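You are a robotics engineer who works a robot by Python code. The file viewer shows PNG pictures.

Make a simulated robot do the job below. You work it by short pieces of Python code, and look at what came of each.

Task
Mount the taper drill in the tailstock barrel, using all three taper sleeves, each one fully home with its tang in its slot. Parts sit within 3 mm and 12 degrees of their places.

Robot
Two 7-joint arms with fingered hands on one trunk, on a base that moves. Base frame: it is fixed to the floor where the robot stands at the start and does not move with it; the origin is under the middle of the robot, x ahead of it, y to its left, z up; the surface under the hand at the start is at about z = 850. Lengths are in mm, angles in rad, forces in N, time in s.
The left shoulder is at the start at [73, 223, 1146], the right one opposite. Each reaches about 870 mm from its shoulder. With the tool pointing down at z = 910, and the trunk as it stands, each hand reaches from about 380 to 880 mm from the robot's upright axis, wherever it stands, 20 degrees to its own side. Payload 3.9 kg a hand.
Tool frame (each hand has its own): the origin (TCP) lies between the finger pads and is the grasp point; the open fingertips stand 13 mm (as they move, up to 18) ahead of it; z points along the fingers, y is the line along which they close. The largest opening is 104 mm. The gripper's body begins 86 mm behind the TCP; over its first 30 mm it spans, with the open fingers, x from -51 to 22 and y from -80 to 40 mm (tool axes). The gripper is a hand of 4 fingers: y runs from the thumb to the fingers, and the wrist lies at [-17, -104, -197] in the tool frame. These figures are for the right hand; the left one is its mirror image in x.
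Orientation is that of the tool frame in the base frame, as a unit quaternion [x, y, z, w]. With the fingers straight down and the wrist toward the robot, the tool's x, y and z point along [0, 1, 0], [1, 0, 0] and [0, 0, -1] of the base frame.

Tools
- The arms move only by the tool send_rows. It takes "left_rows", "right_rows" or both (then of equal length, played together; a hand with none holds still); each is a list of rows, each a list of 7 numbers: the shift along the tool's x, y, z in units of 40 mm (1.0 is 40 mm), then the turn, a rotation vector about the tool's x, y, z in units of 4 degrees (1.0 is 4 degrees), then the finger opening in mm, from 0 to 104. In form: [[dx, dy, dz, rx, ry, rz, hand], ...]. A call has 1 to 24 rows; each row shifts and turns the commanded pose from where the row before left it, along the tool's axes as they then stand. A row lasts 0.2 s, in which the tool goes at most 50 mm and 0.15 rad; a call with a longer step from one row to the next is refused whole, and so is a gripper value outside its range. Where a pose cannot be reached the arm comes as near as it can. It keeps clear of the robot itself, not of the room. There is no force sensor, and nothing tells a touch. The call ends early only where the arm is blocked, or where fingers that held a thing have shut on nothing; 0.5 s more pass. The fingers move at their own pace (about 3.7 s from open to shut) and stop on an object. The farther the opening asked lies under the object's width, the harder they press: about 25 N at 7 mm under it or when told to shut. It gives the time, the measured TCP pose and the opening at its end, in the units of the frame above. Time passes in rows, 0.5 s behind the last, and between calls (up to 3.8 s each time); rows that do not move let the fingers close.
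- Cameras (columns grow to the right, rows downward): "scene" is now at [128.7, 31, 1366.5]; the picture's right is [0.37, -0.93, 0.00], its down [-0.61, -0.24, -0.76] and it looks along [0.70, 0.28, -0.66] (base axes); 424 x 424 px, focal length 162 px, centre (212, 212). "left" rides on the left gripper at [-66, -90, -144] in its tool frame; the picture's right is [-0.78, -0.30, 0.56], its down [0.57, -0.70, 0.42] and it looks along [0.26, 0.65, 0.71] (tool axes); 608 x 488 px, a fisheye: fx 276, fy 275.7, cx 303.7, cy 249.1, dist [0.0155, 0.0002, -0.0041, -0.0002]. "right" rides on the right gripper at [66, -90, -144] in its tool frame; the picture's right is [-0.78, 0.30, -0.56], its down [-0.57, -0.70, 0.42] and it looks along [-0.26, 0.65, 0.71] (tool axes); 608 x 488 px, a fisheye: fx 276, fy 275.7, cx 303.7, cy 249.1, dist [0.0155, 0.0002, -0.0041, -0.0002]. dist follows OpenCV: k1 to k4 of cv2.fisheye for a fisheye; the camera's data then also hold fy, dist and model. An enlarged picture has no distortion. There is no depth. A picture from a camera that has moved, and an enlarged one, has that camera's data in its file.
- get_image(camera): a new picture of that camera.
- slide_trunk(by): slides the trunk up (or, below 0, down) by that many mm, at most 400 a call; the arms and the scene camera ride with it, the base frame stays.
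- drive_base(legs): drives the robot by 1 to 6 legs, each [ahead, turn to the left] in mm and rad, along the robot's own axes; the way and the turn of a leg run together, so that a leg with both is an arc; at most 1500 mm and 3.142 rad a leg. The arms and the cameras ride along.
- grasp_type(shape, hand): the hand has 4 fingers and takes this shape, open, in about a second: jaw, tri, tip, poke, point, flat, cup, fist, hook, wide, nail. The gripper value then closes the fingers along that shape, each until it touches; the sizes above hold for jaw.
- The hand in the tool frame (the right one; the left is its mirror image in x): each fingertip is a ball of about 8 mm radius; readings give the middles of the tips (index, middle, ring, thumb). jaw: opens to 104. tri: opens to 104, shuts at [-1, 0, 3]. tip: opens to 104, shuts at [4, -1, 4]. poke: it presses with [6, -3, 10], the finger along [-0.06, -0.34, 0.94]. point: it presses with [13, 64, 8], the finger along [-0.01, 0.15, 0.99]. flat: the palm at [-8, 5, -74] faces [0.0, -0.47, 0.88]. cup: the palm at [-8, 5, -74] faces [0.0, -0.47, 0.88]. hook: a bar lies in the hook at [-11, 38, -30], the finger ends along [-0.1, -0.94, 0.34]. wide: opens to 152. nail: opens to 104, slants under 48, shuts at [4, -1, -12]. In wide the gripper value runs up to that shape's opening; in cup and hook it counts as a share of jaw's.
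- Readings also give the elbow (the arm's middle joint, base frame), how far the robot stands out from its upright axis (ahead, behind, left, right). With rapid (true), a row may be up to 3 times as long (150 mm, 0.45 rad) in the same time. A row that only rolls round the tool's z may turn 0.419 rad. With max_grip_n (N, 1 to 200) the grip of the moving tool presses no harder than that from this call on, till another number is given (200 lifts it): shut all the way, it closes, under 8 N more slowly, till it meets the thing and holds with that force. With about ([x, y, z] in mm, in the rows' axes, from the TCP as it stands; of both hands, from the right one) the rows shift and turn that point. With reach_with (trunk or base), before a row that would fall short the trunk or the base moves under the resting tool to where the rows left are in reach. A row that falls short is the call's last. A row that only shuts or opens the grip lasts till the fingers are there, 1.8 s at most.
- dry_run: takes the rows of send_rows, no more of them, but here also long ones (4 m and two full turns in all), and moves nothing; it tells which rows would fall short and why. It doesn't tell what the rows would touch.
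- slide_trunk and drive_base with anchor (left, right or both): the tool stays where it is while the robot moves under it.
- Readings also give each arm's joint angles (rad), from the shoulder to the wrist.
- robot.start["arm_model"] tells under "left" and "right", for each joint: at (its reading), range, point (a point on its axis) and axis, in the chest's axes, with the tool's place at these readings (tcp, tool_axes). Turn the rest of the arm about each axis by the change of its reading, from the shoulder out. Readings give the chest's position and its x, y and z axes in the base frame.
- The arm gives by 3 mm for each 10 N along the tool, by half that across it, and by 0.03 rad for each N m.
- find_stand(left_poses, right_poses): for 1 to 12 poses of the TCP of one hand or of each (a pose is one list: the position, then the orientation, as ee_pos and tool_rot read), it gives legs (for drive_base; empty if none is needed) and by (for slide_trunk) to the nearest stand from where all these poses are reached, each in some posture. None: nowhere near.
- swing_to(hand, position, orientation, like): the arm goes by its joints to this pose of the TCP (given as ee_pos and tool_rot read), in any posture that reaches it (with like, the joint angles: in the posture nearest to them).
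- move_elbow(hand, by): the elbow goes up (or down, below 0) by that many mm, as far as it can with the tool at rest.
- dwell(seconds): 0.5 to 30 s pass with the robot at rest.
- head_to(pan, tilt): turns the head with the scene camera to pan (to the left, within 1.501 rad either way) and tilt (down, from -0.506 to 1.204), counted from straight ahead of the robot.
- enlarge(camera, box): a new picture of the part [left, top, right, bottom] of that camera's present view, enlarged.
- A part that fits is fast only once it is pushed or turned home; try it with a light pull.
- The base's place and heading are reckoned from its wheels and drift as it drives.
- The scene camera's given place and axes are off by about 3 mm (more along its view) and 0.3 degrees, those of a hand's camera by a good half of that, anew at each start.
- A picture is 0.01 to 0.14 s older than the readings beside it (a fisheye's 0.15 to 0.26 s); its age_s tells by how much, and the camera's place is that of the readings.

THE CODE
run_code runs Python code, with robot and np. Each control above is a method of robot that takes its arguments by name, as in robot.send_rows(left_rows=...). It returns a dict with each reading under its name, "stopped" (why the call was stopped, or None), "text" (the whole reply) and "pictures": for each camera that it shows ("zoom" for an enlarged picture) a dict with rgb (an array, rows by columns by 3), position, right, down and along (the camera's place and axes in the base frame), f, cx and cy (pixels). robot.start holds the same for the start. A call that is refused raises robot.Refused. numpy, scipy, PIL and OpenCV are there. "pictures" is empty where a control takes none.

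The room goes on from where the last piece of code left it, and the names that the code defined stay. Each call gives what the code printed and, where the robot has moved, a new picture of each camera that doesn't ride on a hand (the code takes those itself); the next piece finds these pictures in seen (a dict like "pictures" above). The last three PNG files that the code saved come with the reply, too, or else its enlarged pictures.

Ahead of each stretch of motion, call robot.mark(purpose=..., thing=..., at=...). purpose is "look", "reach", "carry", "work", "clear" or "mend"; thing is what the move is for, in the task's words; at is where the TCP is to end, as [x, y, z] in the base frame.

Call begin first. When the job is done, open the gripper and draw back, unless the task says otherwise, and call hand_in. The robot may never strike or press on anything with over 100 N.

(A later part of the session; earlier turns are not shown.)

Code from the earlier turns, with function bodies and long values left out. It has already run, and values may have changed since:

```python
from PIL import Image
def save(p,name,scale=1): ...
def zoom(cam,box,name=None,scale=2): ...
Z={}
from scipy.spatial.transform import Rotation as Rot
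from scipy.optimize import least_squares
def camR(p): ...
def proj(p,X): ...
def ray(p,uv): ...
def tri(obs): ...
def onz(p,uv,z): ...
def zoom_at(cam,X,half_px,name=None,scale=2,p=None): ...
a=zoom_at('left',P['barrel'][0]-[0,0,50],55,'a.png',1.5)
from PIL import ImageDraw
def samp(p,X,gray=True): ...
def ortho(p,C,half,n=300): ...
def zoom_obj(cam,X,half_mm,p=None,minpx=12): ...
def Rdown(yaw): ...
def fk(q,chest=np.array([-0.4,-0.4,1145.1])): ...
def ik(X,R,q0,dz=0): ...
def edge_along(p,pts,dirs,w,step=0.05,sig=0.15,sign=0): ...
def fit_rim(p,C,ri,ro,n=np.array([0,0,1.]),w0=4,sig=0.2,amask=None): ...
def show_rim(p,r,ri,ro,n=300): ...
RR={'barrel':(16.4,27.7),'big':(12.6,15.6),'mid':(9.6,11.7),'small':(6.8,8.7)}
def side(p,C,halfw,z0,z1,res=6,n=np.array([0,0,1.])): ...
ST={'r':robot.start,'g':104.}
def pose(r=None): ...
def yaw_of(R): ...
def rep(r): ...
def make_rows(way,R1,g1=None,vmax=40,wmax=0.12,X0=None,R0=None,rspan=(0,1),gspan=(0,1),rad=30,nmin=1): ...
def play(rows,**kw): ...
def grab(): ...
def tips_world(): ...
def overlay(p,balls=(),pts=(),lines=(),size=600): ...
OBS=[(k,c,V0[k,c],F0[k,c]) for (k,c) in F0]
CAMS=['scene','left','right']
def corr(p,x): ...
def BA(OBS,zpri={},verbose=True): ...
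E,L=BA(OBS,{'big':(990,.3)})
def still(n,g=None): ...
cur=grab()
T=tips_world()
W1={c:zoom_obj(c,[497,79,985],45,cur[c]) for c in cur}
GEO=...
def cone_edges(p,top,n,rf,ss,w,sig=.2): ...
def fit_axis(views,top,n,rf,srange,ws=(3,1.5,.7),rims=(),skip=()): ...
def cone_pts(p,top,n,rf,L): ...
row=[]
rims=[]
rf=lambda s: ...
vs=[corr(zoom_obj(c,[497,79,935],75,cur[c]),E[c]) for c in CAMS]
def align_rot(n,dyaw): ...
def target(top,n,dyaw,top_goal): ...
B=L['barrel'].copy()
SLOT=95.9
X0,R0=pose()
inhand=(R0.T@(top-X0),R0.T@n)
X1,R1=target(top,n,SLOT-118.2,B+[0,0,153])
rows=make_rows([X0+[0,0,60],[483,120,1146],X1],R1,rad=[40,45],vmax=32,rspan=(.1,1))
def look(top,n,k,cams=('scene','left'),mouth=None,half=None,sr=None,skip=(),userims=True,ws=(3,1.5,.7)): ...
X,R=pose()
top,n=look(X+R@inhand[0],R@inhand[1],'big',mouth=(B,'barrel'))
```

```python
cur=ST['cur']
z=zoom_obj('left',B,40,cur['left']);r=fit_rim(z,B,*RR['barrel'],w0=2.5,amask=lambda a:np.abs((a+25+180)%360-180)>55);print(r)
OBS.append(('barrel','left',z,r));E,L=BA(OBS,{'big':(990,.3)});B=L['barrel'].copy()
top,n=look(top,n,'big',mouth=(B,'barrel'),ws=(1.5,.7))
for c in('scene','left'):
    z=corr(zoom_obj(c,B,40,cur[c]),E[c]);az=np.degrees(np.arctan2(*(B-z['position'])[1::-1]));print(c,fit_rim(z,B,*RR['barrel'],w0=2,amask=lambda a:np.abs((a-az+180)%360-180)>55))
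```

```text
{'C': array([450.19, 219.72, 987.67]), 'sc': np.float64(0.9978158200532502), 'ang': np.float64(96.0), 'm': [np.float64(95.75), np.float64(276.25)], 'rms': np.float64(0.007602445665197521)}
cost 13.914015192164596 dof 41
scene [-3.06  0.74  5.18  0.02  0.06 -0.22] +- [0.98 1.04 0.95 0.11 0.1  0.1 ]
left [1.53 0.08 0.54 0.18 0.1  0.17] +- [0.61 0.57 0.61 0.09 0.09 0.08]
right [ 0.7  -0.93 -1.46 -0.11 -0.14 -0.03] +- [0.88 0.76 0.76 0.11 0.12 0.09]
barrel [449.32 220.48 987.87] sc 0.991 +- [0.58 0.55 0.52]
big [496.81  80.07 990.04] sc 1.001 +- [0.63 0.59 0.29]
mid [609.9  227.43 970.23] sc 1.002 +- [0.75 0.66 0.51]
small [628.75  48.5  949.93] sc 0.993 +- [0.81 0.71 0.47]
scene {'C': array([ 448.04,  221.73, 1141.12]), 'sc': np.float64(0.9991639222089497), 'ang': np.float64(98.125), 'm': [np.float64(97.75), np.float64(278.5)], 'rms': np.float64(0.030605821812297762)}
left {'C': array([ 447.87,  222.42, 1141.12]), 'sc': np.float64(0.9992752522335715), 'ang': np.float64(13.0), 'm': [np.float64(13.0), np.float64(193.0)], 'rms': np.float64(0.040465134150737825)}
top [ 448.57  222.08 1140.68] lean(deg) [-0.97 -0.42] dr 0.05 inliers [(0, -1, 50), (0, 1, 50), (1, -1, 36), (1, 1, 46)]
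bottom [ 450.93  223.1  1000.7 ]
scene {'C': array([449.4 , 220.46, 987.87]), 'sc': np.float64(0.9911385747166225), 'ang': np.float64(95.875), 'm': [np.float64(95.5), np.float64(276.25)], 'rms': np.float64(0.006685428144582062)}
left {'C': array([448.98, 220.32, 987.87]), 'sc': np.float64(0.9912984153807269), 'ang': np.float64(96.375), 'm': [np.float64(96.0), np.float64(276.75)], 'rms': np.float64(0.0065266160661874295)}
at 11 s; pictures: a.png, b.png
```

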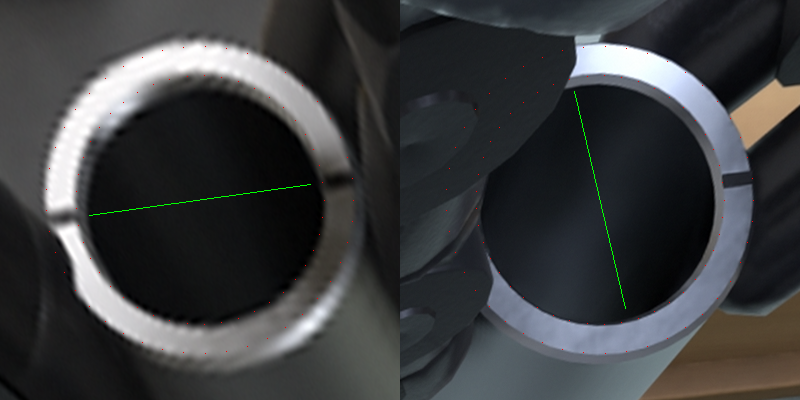

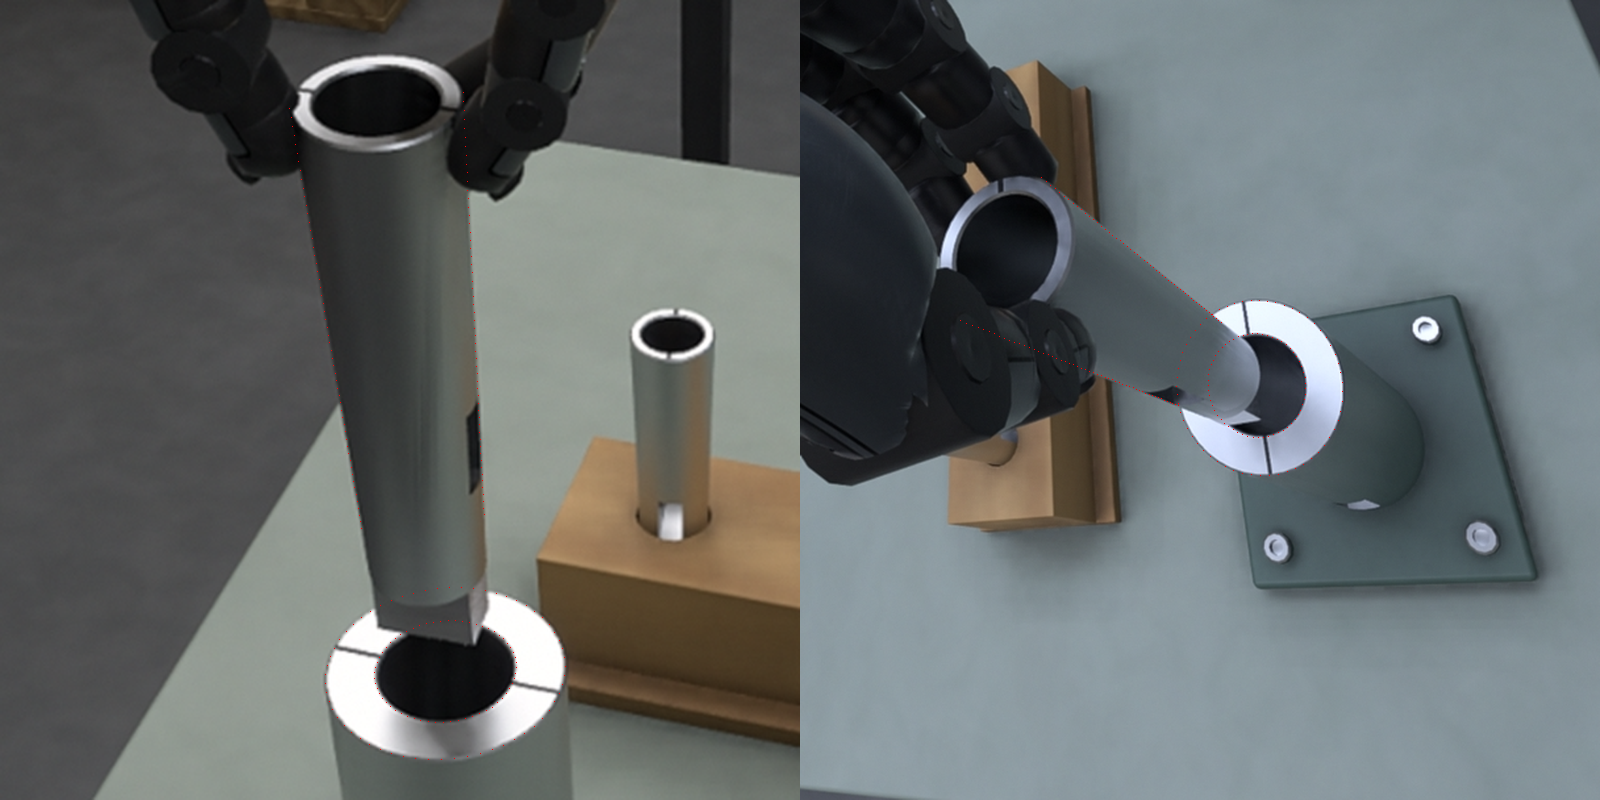

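```python
SLOT=96.0
Xa,R1=target(top,n,SLOT-97.8,[B[0],B[1],1133]);Xb=Xa+[0,0,1014-1133]
X0,R0=pose();inhand=(R0.T@(top-X0),R0.T@n)
robot.mark(purpose='carry',thing='large taper sleeve',at=Xb.tolist())
rows=make_rows([Xa],R1,vmax=5)+make_rows([Xb],R1,X0=Xa,R0=R1,vmax=14);print(len(rows),Xa,Xb)
r=play(rows)
X,R=pose();print('expect',X+R@inhand[0])
def rimlook(top,k,cams=('scene','left'),half=45,below=15):
    cur=grab();row=[];obs=[];g=GEO[k];out={}
    for c in cams:
        z=corr(zoom_obj(c,top,g['r']*1.4+6,cur[c]),E[c]);r=fit_rim(z,top,*RR[k],w0=3);row.append(show_rim(z,r,*RR[k],n=400));obs.append((z,proj(z,r['C'])[0]))
        d=r['C']-z['position'];t=(B[:2]-z['position'][:2])@d[:2]/(d[:2]@d[:2]);q=z['position']+t*d
        print(c,'C',r['C'],'sc %.3f ang %.1f'%(r['sc'],r['ang']),'| on barrel axis',q);out[c]=q[2]
    print('tri',tri(obs))
    Image.fromarray(np.hstack(row)).save('a.png')
    vs=[corr(zoom_obj(c,np.array(top)-[0,0,below],half,cur[c]),E[c]) for c in cams]
    Image.fromarray(np.hstack([overlay(v,size=800) for v in vs])).save('b.png');ST['vs']=vs;ST['cur']=cur
    return out
rimlook(X+R@inhand[0],'big')
```

```text
14 [ 450.18  220.55 1128.61] [ 450.18  220.55 1009.61]
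t 13.8 stopped None pos [ 450.9  220.2 1010.5] yaw -65.98 z-axis(deg) [-1.31 -0.98] grip 20.8
  tips [[-7.6, 19.2, 3.6], [10.8, 15.5, 3.0], [29.5, -4.4, -65.6], [0.4, -21.7, 2.9]] q [0.276, 1.4, 0.021, 2.281, 1.869, -1.279, -0.316] chest [0.1, 0.4, 1145.2]
expect [ 450.02  220.15 1014.89]
scene C [ 449.4   219.47 1014.89] sc 0.996 ang 96.2 | on barrel axis [ 449.78  219.69 1014.47]
left C [ 449.53  221.6  1014.89] sc 1.000 ang 7.6 | on barrel axis [ 449.88  221.39 1014.36]
tri (array([ 451.2 ,  220.62, 1012.69]), array([0.17, 0.17]))
at 14 s; pictures: scene, a.png, b.png
```

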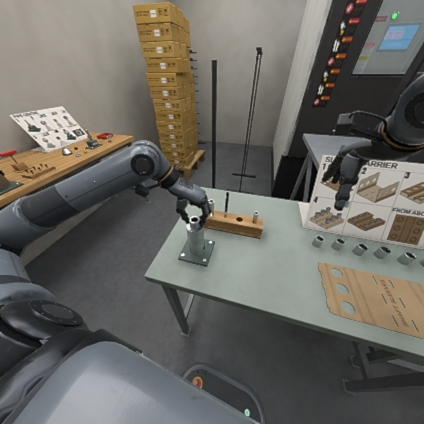

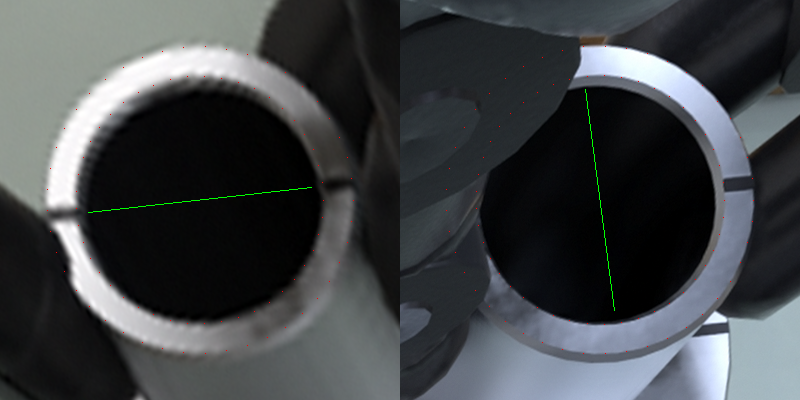

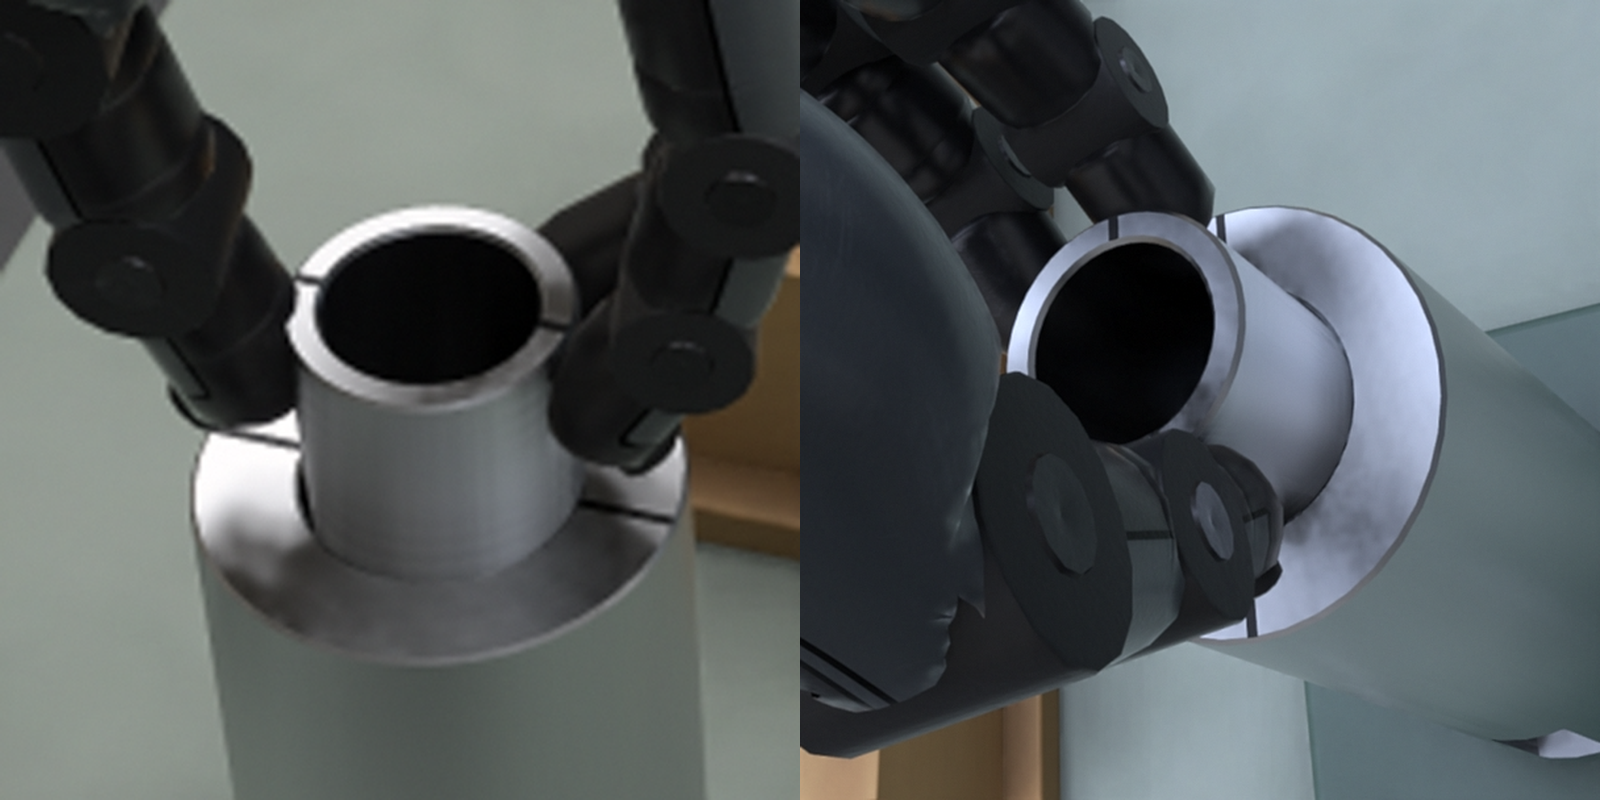

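```python
def dz_rows(dzs,g=None,xy=(0,0)):
    X,R=pose();return [[*map(float,R.T@np.array([xy[0]/len(dzs),xy[1]/len(dzs),d])/40),0,0,0,float(ST['g'] if g is None else g)] for d in dzs]
w0=corr(zoom_obj('scene',[452,195,880],30),E['scene'])
robot.mark(purpose='work',thing='large taper sleeve',at=[450.5,220.5,1004])
r=play(dz_rows([-3,-3,-3,-3,-2])+still(1))
X,R=pose();print('expect',X+R@inhand[0])
rimlook([B[0],B[1],1010.4],'big')
w1=corr(zoom_obj('scene',[452,195,880],30),E['scene'])
Image.fromarray(np.hstack([overlay(w0),overlay(w1)])).save('c.png')
```

```text
t 15.0 stopped None pos [ 450.3  219.5 1000. ] yaw -65.98 z-axis(deg) [-1.11 -0.82] grip 21.0
  tips [[-7.6, 17.6, 3.9], [10.8, 15.5, 3.0], [29.5, -4.4, -65.6], [-0.4, -21.3, 2.7]] q [0.255, 1.393, 0.012, 2.286, 1.848, -1.262, -0.328] chest [-0.9, 0.2, 1144.6]
expect [ 449.4   219.44 1004.38]
scene C [ 449.94  219.99 1010.4 ] sc 0.999 ang 97.9 | on barrel axis [ 449.69  219.84 1010.68]
left C [ 449.19  219.23 1010.4 ] sc 1.001 ang 102.5 | on barrel axis [ 448.72  219.52 1011.07]
tri (array([ 448.86,  219.5 , 1011.26]), array([0.23, 0.23]))
at 15 s; pictures: scene, a.png, b.png, c.png
```

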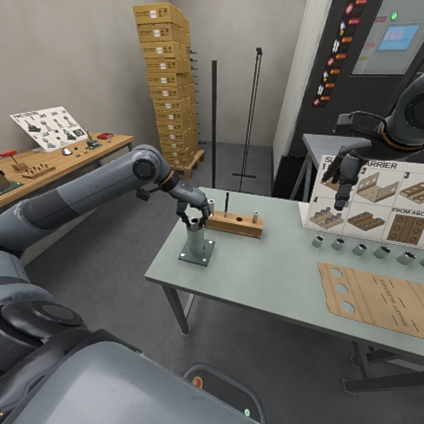

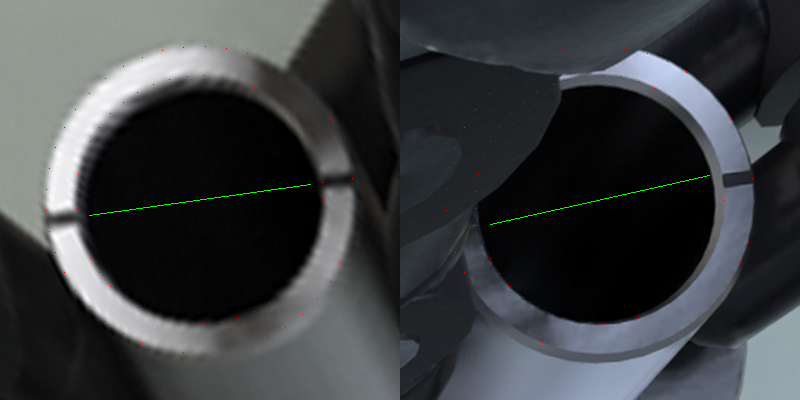

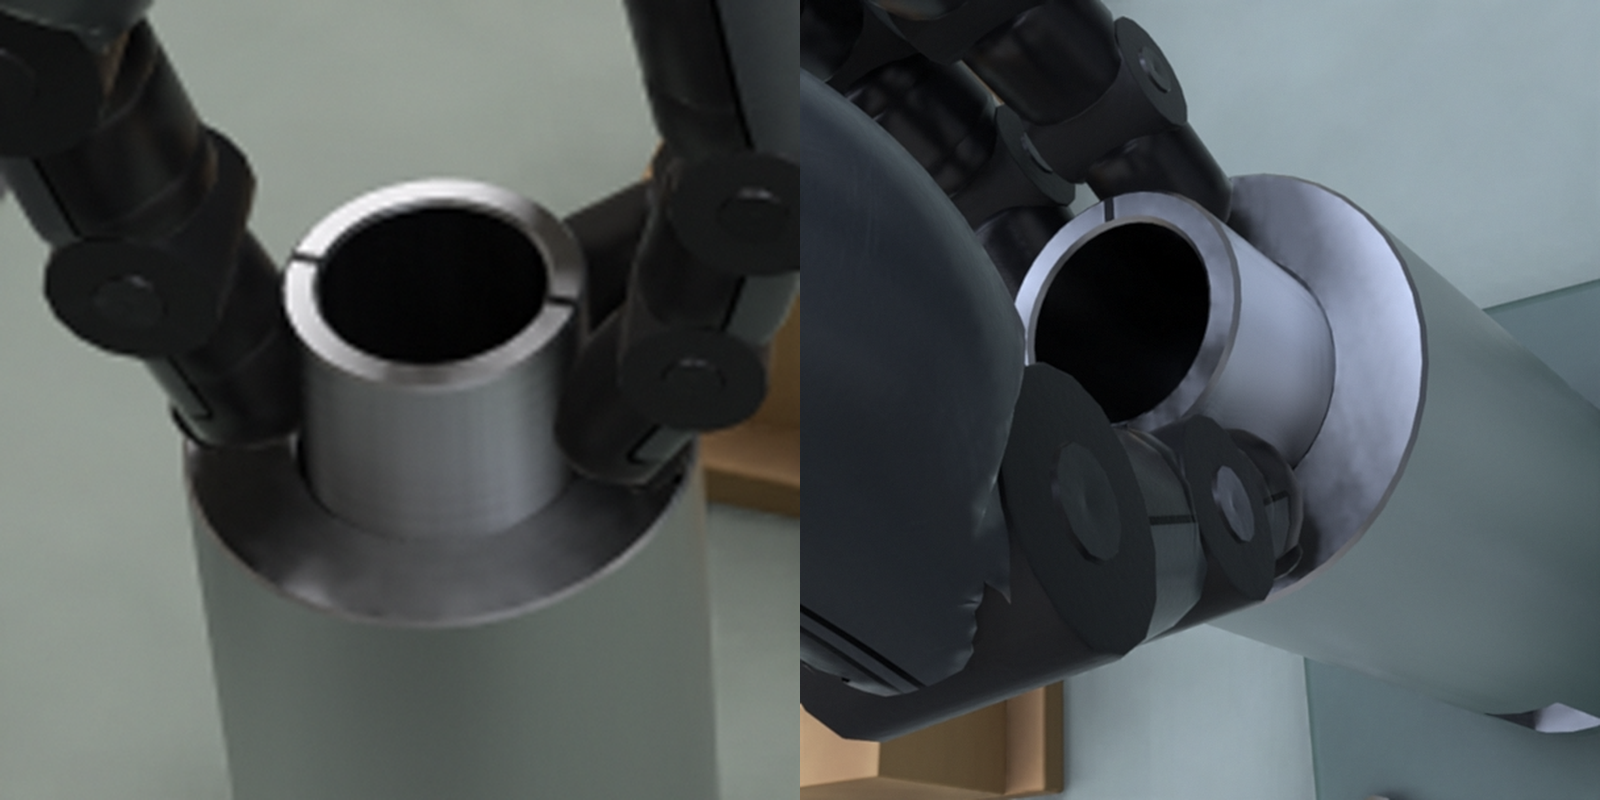

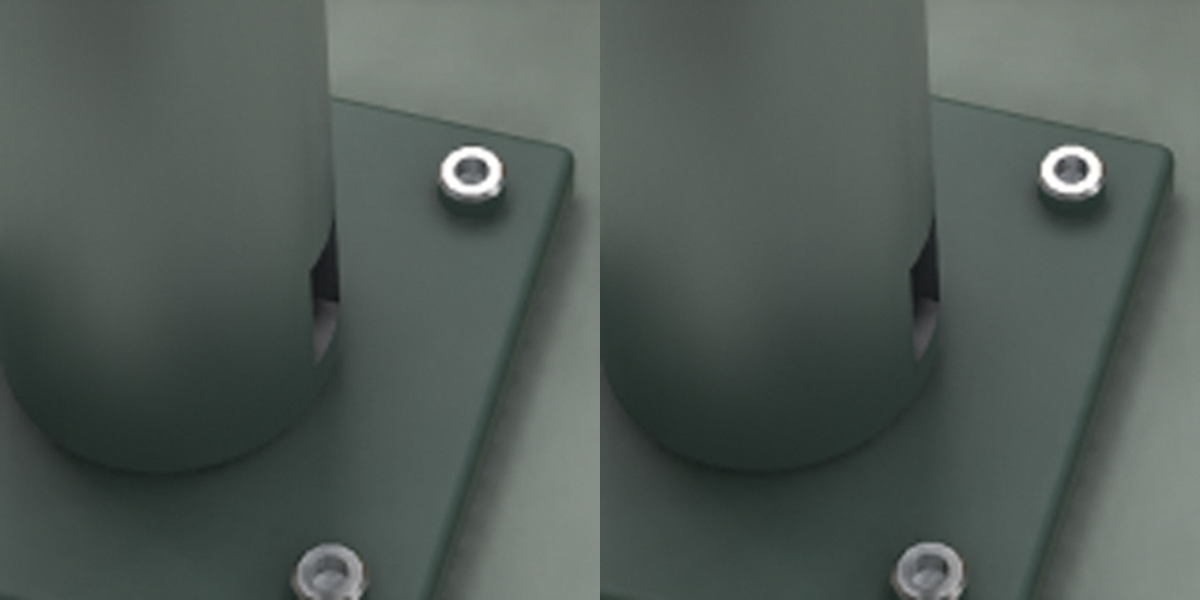

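```python
robot.mark(purpose='work',thing='large taper sleeve',at=[450.5,220,1006])
r=play(dz_rows([3,3,2,2]))
rimlook([B[0],B[1],1012],'big')
```

```text
t 16.1 stopped None pos [ 451.   219.4 1004.8] yaw -66.21 z-axis(deg) [-1.56 -0.92] grip 20.7
  tips [[-8.1, 19.6, 3.6], [10.8, 15.5, 3.0], [29.5, -4.4, -65.6], [-0.7, -20.8, 3.7]] q [0.264, 1.395, 0.019, 2.285, 1.859, -1.272, -0.321] chest [1.1, 0.7, 1145.3]
scene C [ 451.42  220.65 1012.  ] sc 1.004 ang 97.5 | on barrel axis [ 449.78  219.7  1013.79]
left C [ 448.88  218.62 1012.  ] sc 1.009 ang 118.2 | on barrel axis [ 448.34  218.97 1012.82]
tri (array([ 448.2 ,  219.29, 1014.4 ]), array([0.77, 0.77]))
at 16 s; pictures: scene, a.png, b.png
```

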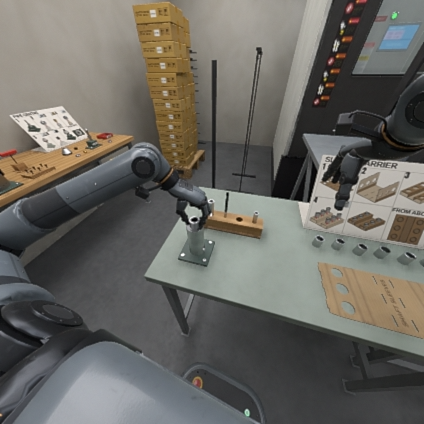

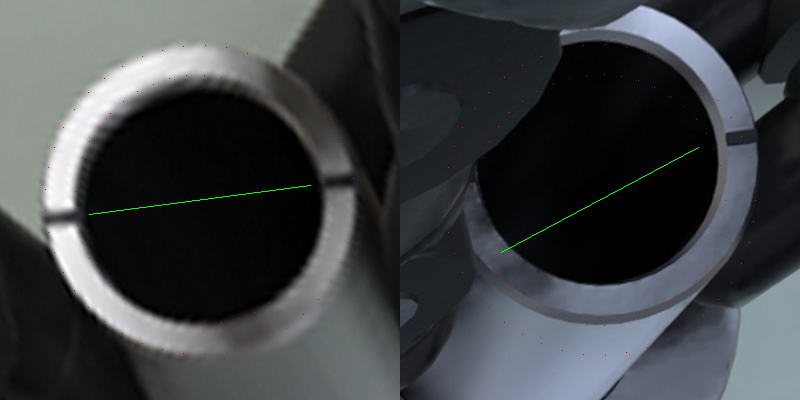

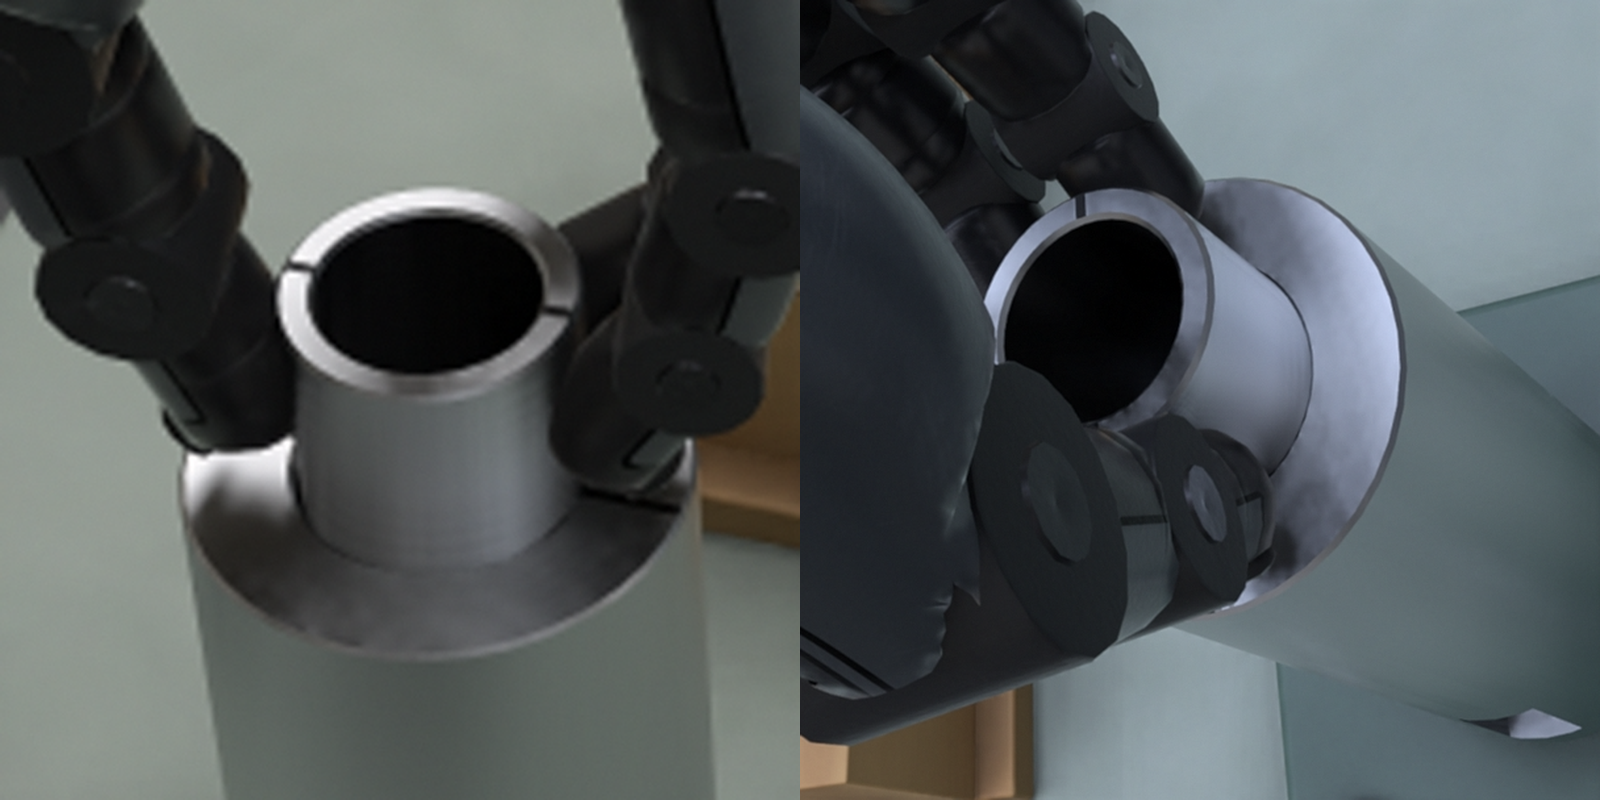

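```python
robot.mark(purpose='work',thing='large taper sleeve',at=[449,221,1025])
rows=dz_rows([4,7,6])+dz_rows([-4,-7,-7,-4],xy=(-.4,.5))+still(1,42)+dz_rows([5,9,9,4],g=42)+still(1,0)
r=play(rows)
rimlook([B[0],B[1],1010.7],'big',cams=('scene','left'),below=0)
print(tips_world())
```

```text
t 22.1 stopped None pos [ 449.5  221.  1028. ] yaw -66.10 z-axis(deg) [-1.45 -0.89] grip 0.0
  tips [[-7.0, 3.9, 4.1], [10.8, 4.1, 2.1], [30.1, -7.0, -55.6], [0.3, -5.4, 1.5]] q [0.307, 1.401, 0.049, 2.271, 1.901, -1.314, -0.298] chest [0.7, 0.5, 1145.4]
scene C [ 448.98  220.48 1010.7 ] sc 0.992 ang 98.2 | on barrel axis [ 449.24  220.63 1010.42]
left C [ 449.31  219.62 1010.7 ] sc 1.008 ang 101.8 | on barrel axis [ 448.93  219.85 1011.35]
tri (array([ 448.55,  220.04, 1011.53]), array([0.25, 0.25]))
[[ 444.58  214.54 1024.12]
 [ 460.98  221.59 1025.6 ]
 [ 475.58  240.45 1082.66]
 [ 447.55  226.03 1026.47]]
at 22 s; pictures: scene, a.png, b.png
```

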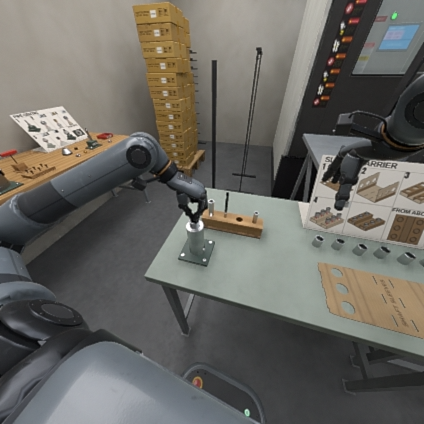

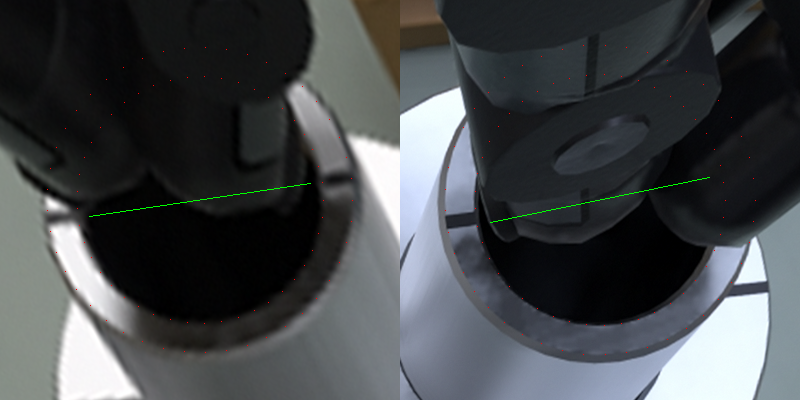

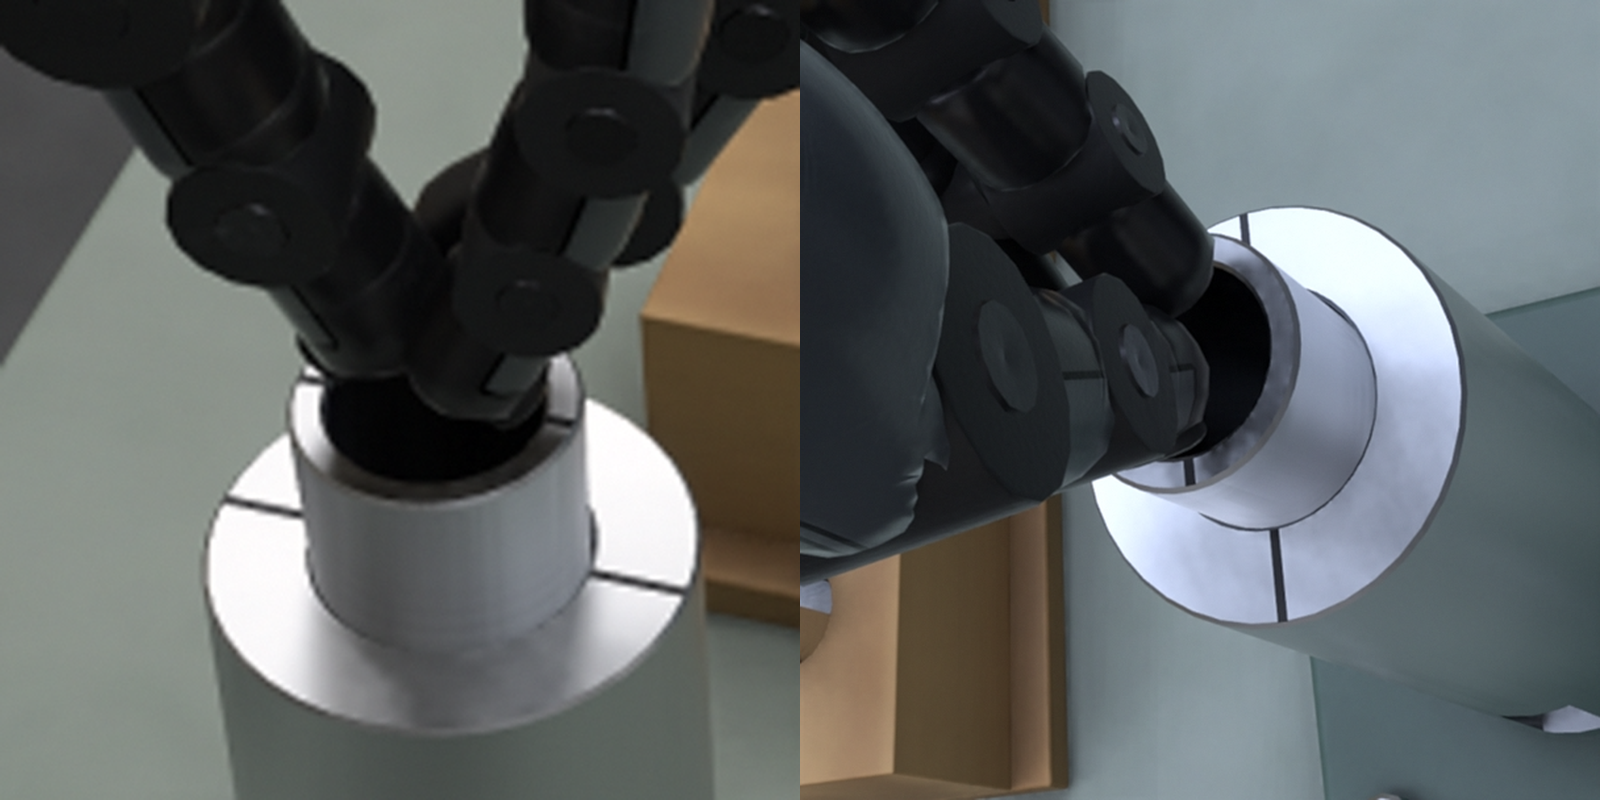

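```python
robot.mark(purpose='work',thing='large taper sleeve',at=[446.6,222,1016])
rows=dz_rows([-3,-3],xy=(-2.9,1.0))+dz_rows([-4,-4,-4,-4,-3])+still(1)
r=play(rows);print('commanded',1028-25)
rimlook([B[0],B[1],1010.5],'big',below=0)
```

```text
t 24.2 stopped None pos [ 447.1  217.3 1019.2] yaw -65.86 z-axis(deg) [-0.47 -1.62] grip 1.6
  tips [[-6.8, 1.3, 1.7], [11.0, 2.6, 2.4], [30.8, -5.5, -63.4], [2.0, -7.5, 2.6]] q [0.26, 1.391, 0.063, 2.285, 1.88, -1.286, -0.312] chest [-2.2, -1.2, 1144.7]
commanded 1003
scene C [ 448.59  220.64 1010.5 ] sc 1.005 ang 94.0 | on barrel axis [ 449.07  220.92 1009.97]
left C [ 448.23  219.93 1010.5 ] sc 1.011 ang 95.9 | on barrel axis [ 448.81  219.6  1009.6 ]
tri (array([ 447.78,  220.2 , 1011.31]), array([0.05, 0.05]))
at 24 s; pictures: scene, a.png, b.png
```

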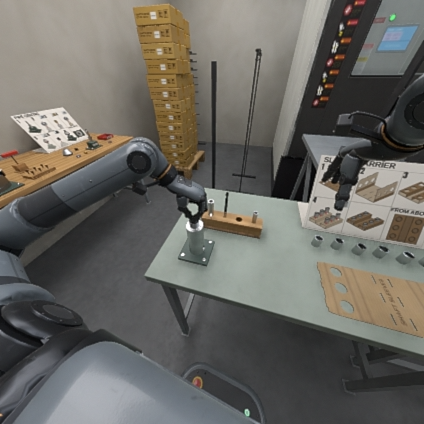

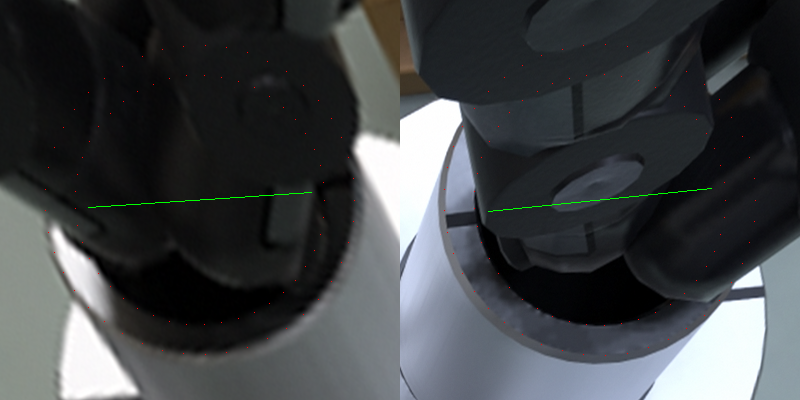

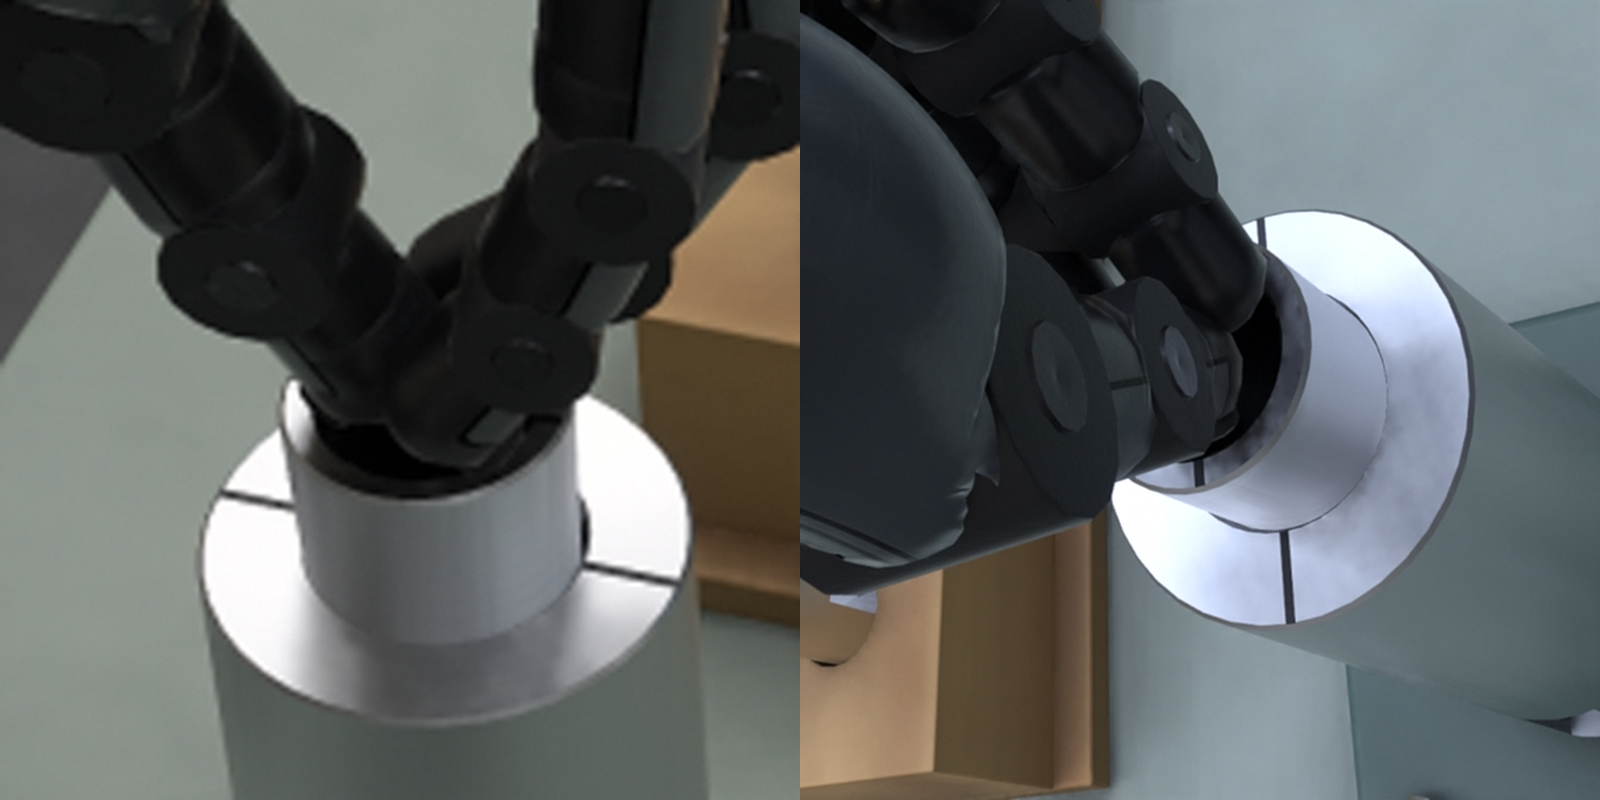

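```python
robot.mark(purpose='work',thing='large taper sleeve',at=[449.8,221,1008])
rows=dz_rows([6,8,6])+dz_rows([3],g=42)+still(1,42)+dz_rows([-5,-8,-7,-4],g=42,xy=(3.2,-1.0))+still(1,0)
r=play(rows,max_grip_n=16)
o0=rimlook([B[0],B[1],1010.5],'big',below=0)
r=play(dz_rows([2,2,2]))
o1=rimlook([B[0],B[1],1012],'big',below=0)
```

```text
t 28.1 stopped None pos [ 449.7  221.1 1001.3] yaw -66.10 z-axis(deg) [-1.45 -0.89] grip 23.0
  tips [[-8.7, 20.9, 3.7], [11.7, 18.1, 4.2], [30.0, -7.3, -59.6], [0.1, -21.1, 2.9]] q [0.251, 1.393, 0.019, 2.285, 1.852, -1.267, -0.326] chest [-0.4, -0.1, 1146.1]
scene C [ 449.36  219.64 1010.5 ] sc 1.002 ang 97.0 | on barrel axis [ 449.69  219.84 1010.13]
left C [ 449.38  220.   1010.5 ] sc 0.999 ang 97.6 | on barrel axis [ 449.12  220.16 1010.88]
tri (array([ 449.65,  219.83, 1010.14]), array([0.02, 0.02]))
t 29.1 stopped None pos [ 450.2  220.6 1006.3] yaw -66.10 z-axis(deg) [-1.45 -0.89] grip 22.2
  tips [[-8.7, 20.9, 3.7], [10.8, 16.8, 4.3], [30.2, -5.2, -64.8], [0.1, -20.0, 2.9]] q [0.26, 1.395, 0.028, 2.283, 1.862, -1.276, -0.321] chest [-0.1, -0.0, 1146.1]
scene C [ 451.77  220.87 1012.  ] sc 1.010 ang 96.4 | on barrel axis [ 449.77  219.71 1014.19]
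left C [ 451.85  218.63 1012.  ] sc 1.022 ang 96.9 | on barrel axis [ 449.22  220.32 1015.85]
tri (array([ 450.04,  219.72, 1014.23]), array([0.24, 0.24]))
at 29 s; pictures: scene, a.png, b.png
```

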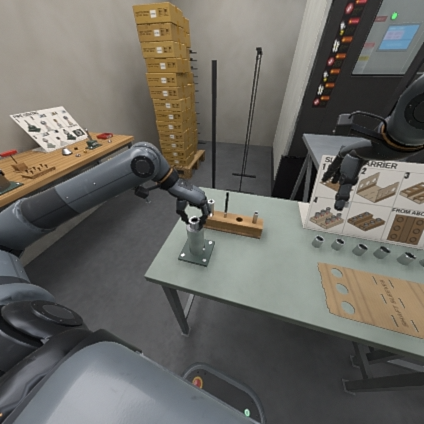

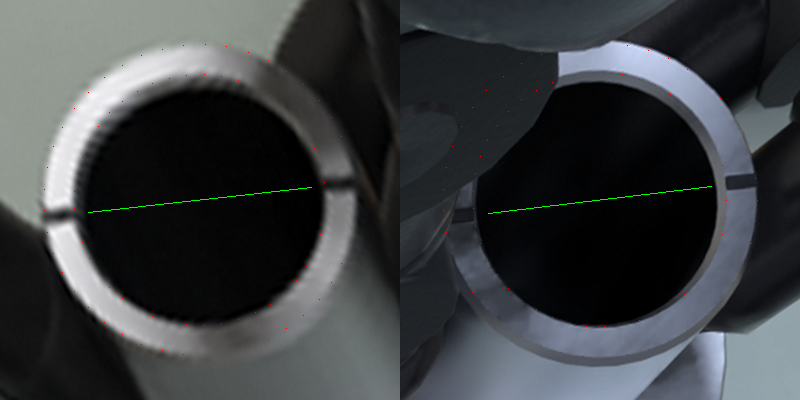

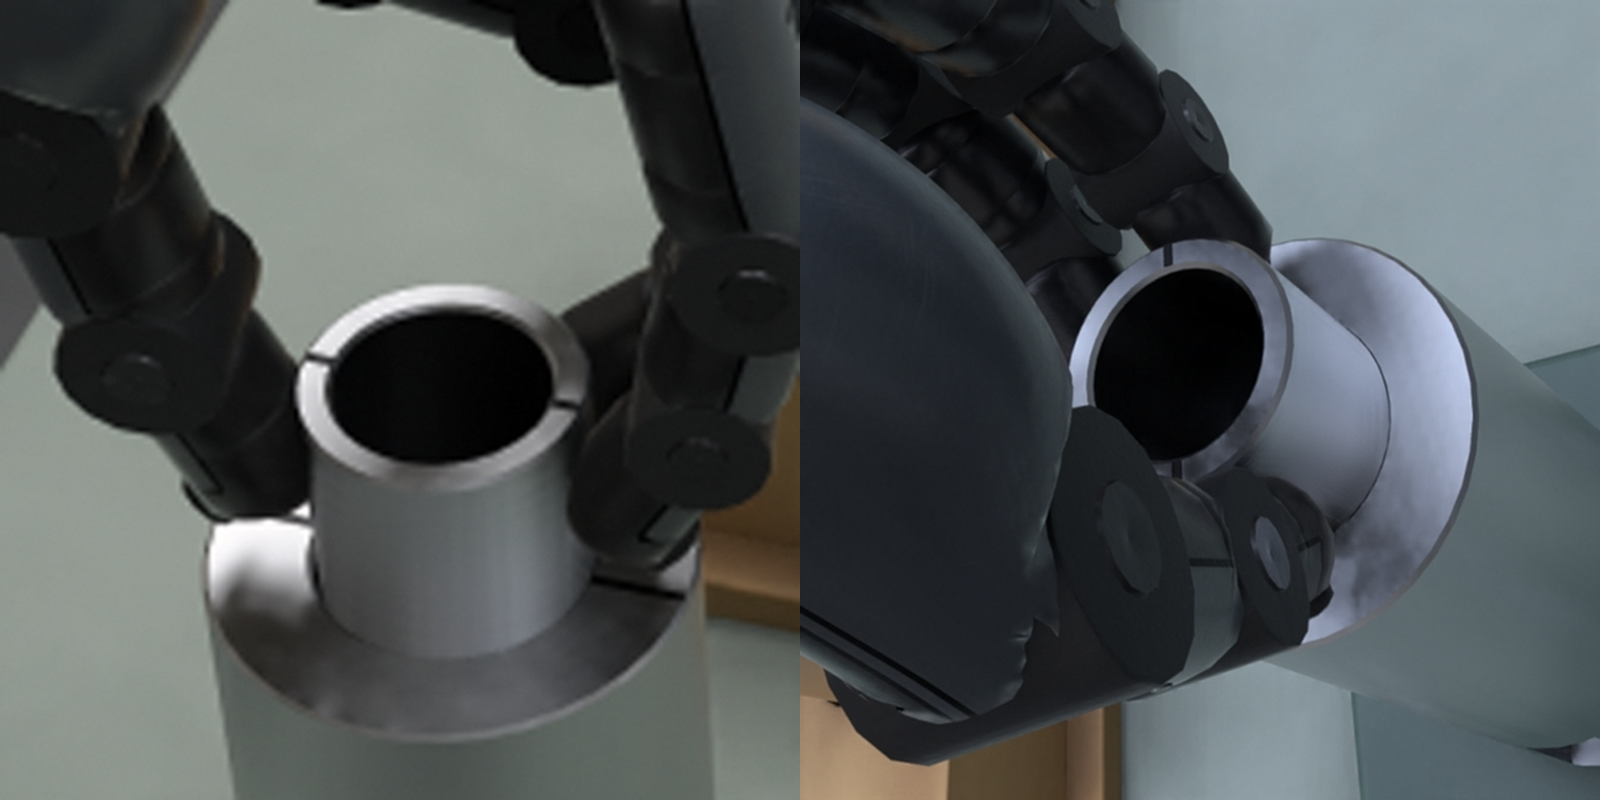

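```python
def plane_view(p,C,e1,e2,h1,h2,res=12,grid=5,gain=1):
    us=np.arange(-h1,h1,1/res)+.5/res;vs_=np.arange(h2,-h2,-1/res)-.5/res
    X=np.array(C)+us[None,:,None]*np.array(e1)+vs_[:,None,None]*np.array(e2)
    im=Image.fromarray(np.clip(gain*samp(p,X,False),0,255).astype(np.uint8));d=ImageDraw.Draw(im)
    for v in np.arange(-h2,h2+1,grid):
        y=(h2-v)*res;d.line([(0,y),(14,y)],fill=(255,255,0));d.text((16,y-5),'%.0f'%(C[2]+v),fill=(255,255,0))
    return np.array(im)
sd=np.array([np.cos(np.radians(SLOT)),np.sin(np.radians(SLOT)),0]);sn=np.cross(sd,[0,0,1.])
Cw=np.array([B[0],B[1],880.])
zr=corr(zoom_obj('right',Cw-27.5*sd,25),E['right'])
ims=[plane_view(corr(a,E['left']),Cw+27.5*sd,-sn,[0,0,1],20,30,gain=1.5) if isinstance(a,dict) else np.zeros((720,480,3),np.uint8),plane_view(zr,Cw-27.5*sd,sn,[0,0,1],20,30,gain=1.5)]
td=np.array([np.cos(np.radians(118.2)),np.sin(np.radians(118.2)),0]);tn=np.cross(td,[0,0,1.])
ims.append(plane_view(corr(Z['big'],E['scene']),np.r_[L['big'][:2],875]-5.95*tn,-td,[0,0,1],20,30,gain=1.5))
ims.append(plane_view(corr(a,E['left']),np.r_[L['big'][:2],900]+13.2*td,-tn,[0,0,1],20,30,gain=1.3))
Image.fromarray(np.hstack(ims)).save('a.png')
```

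```text
at 29 s; pictures: a.png
```

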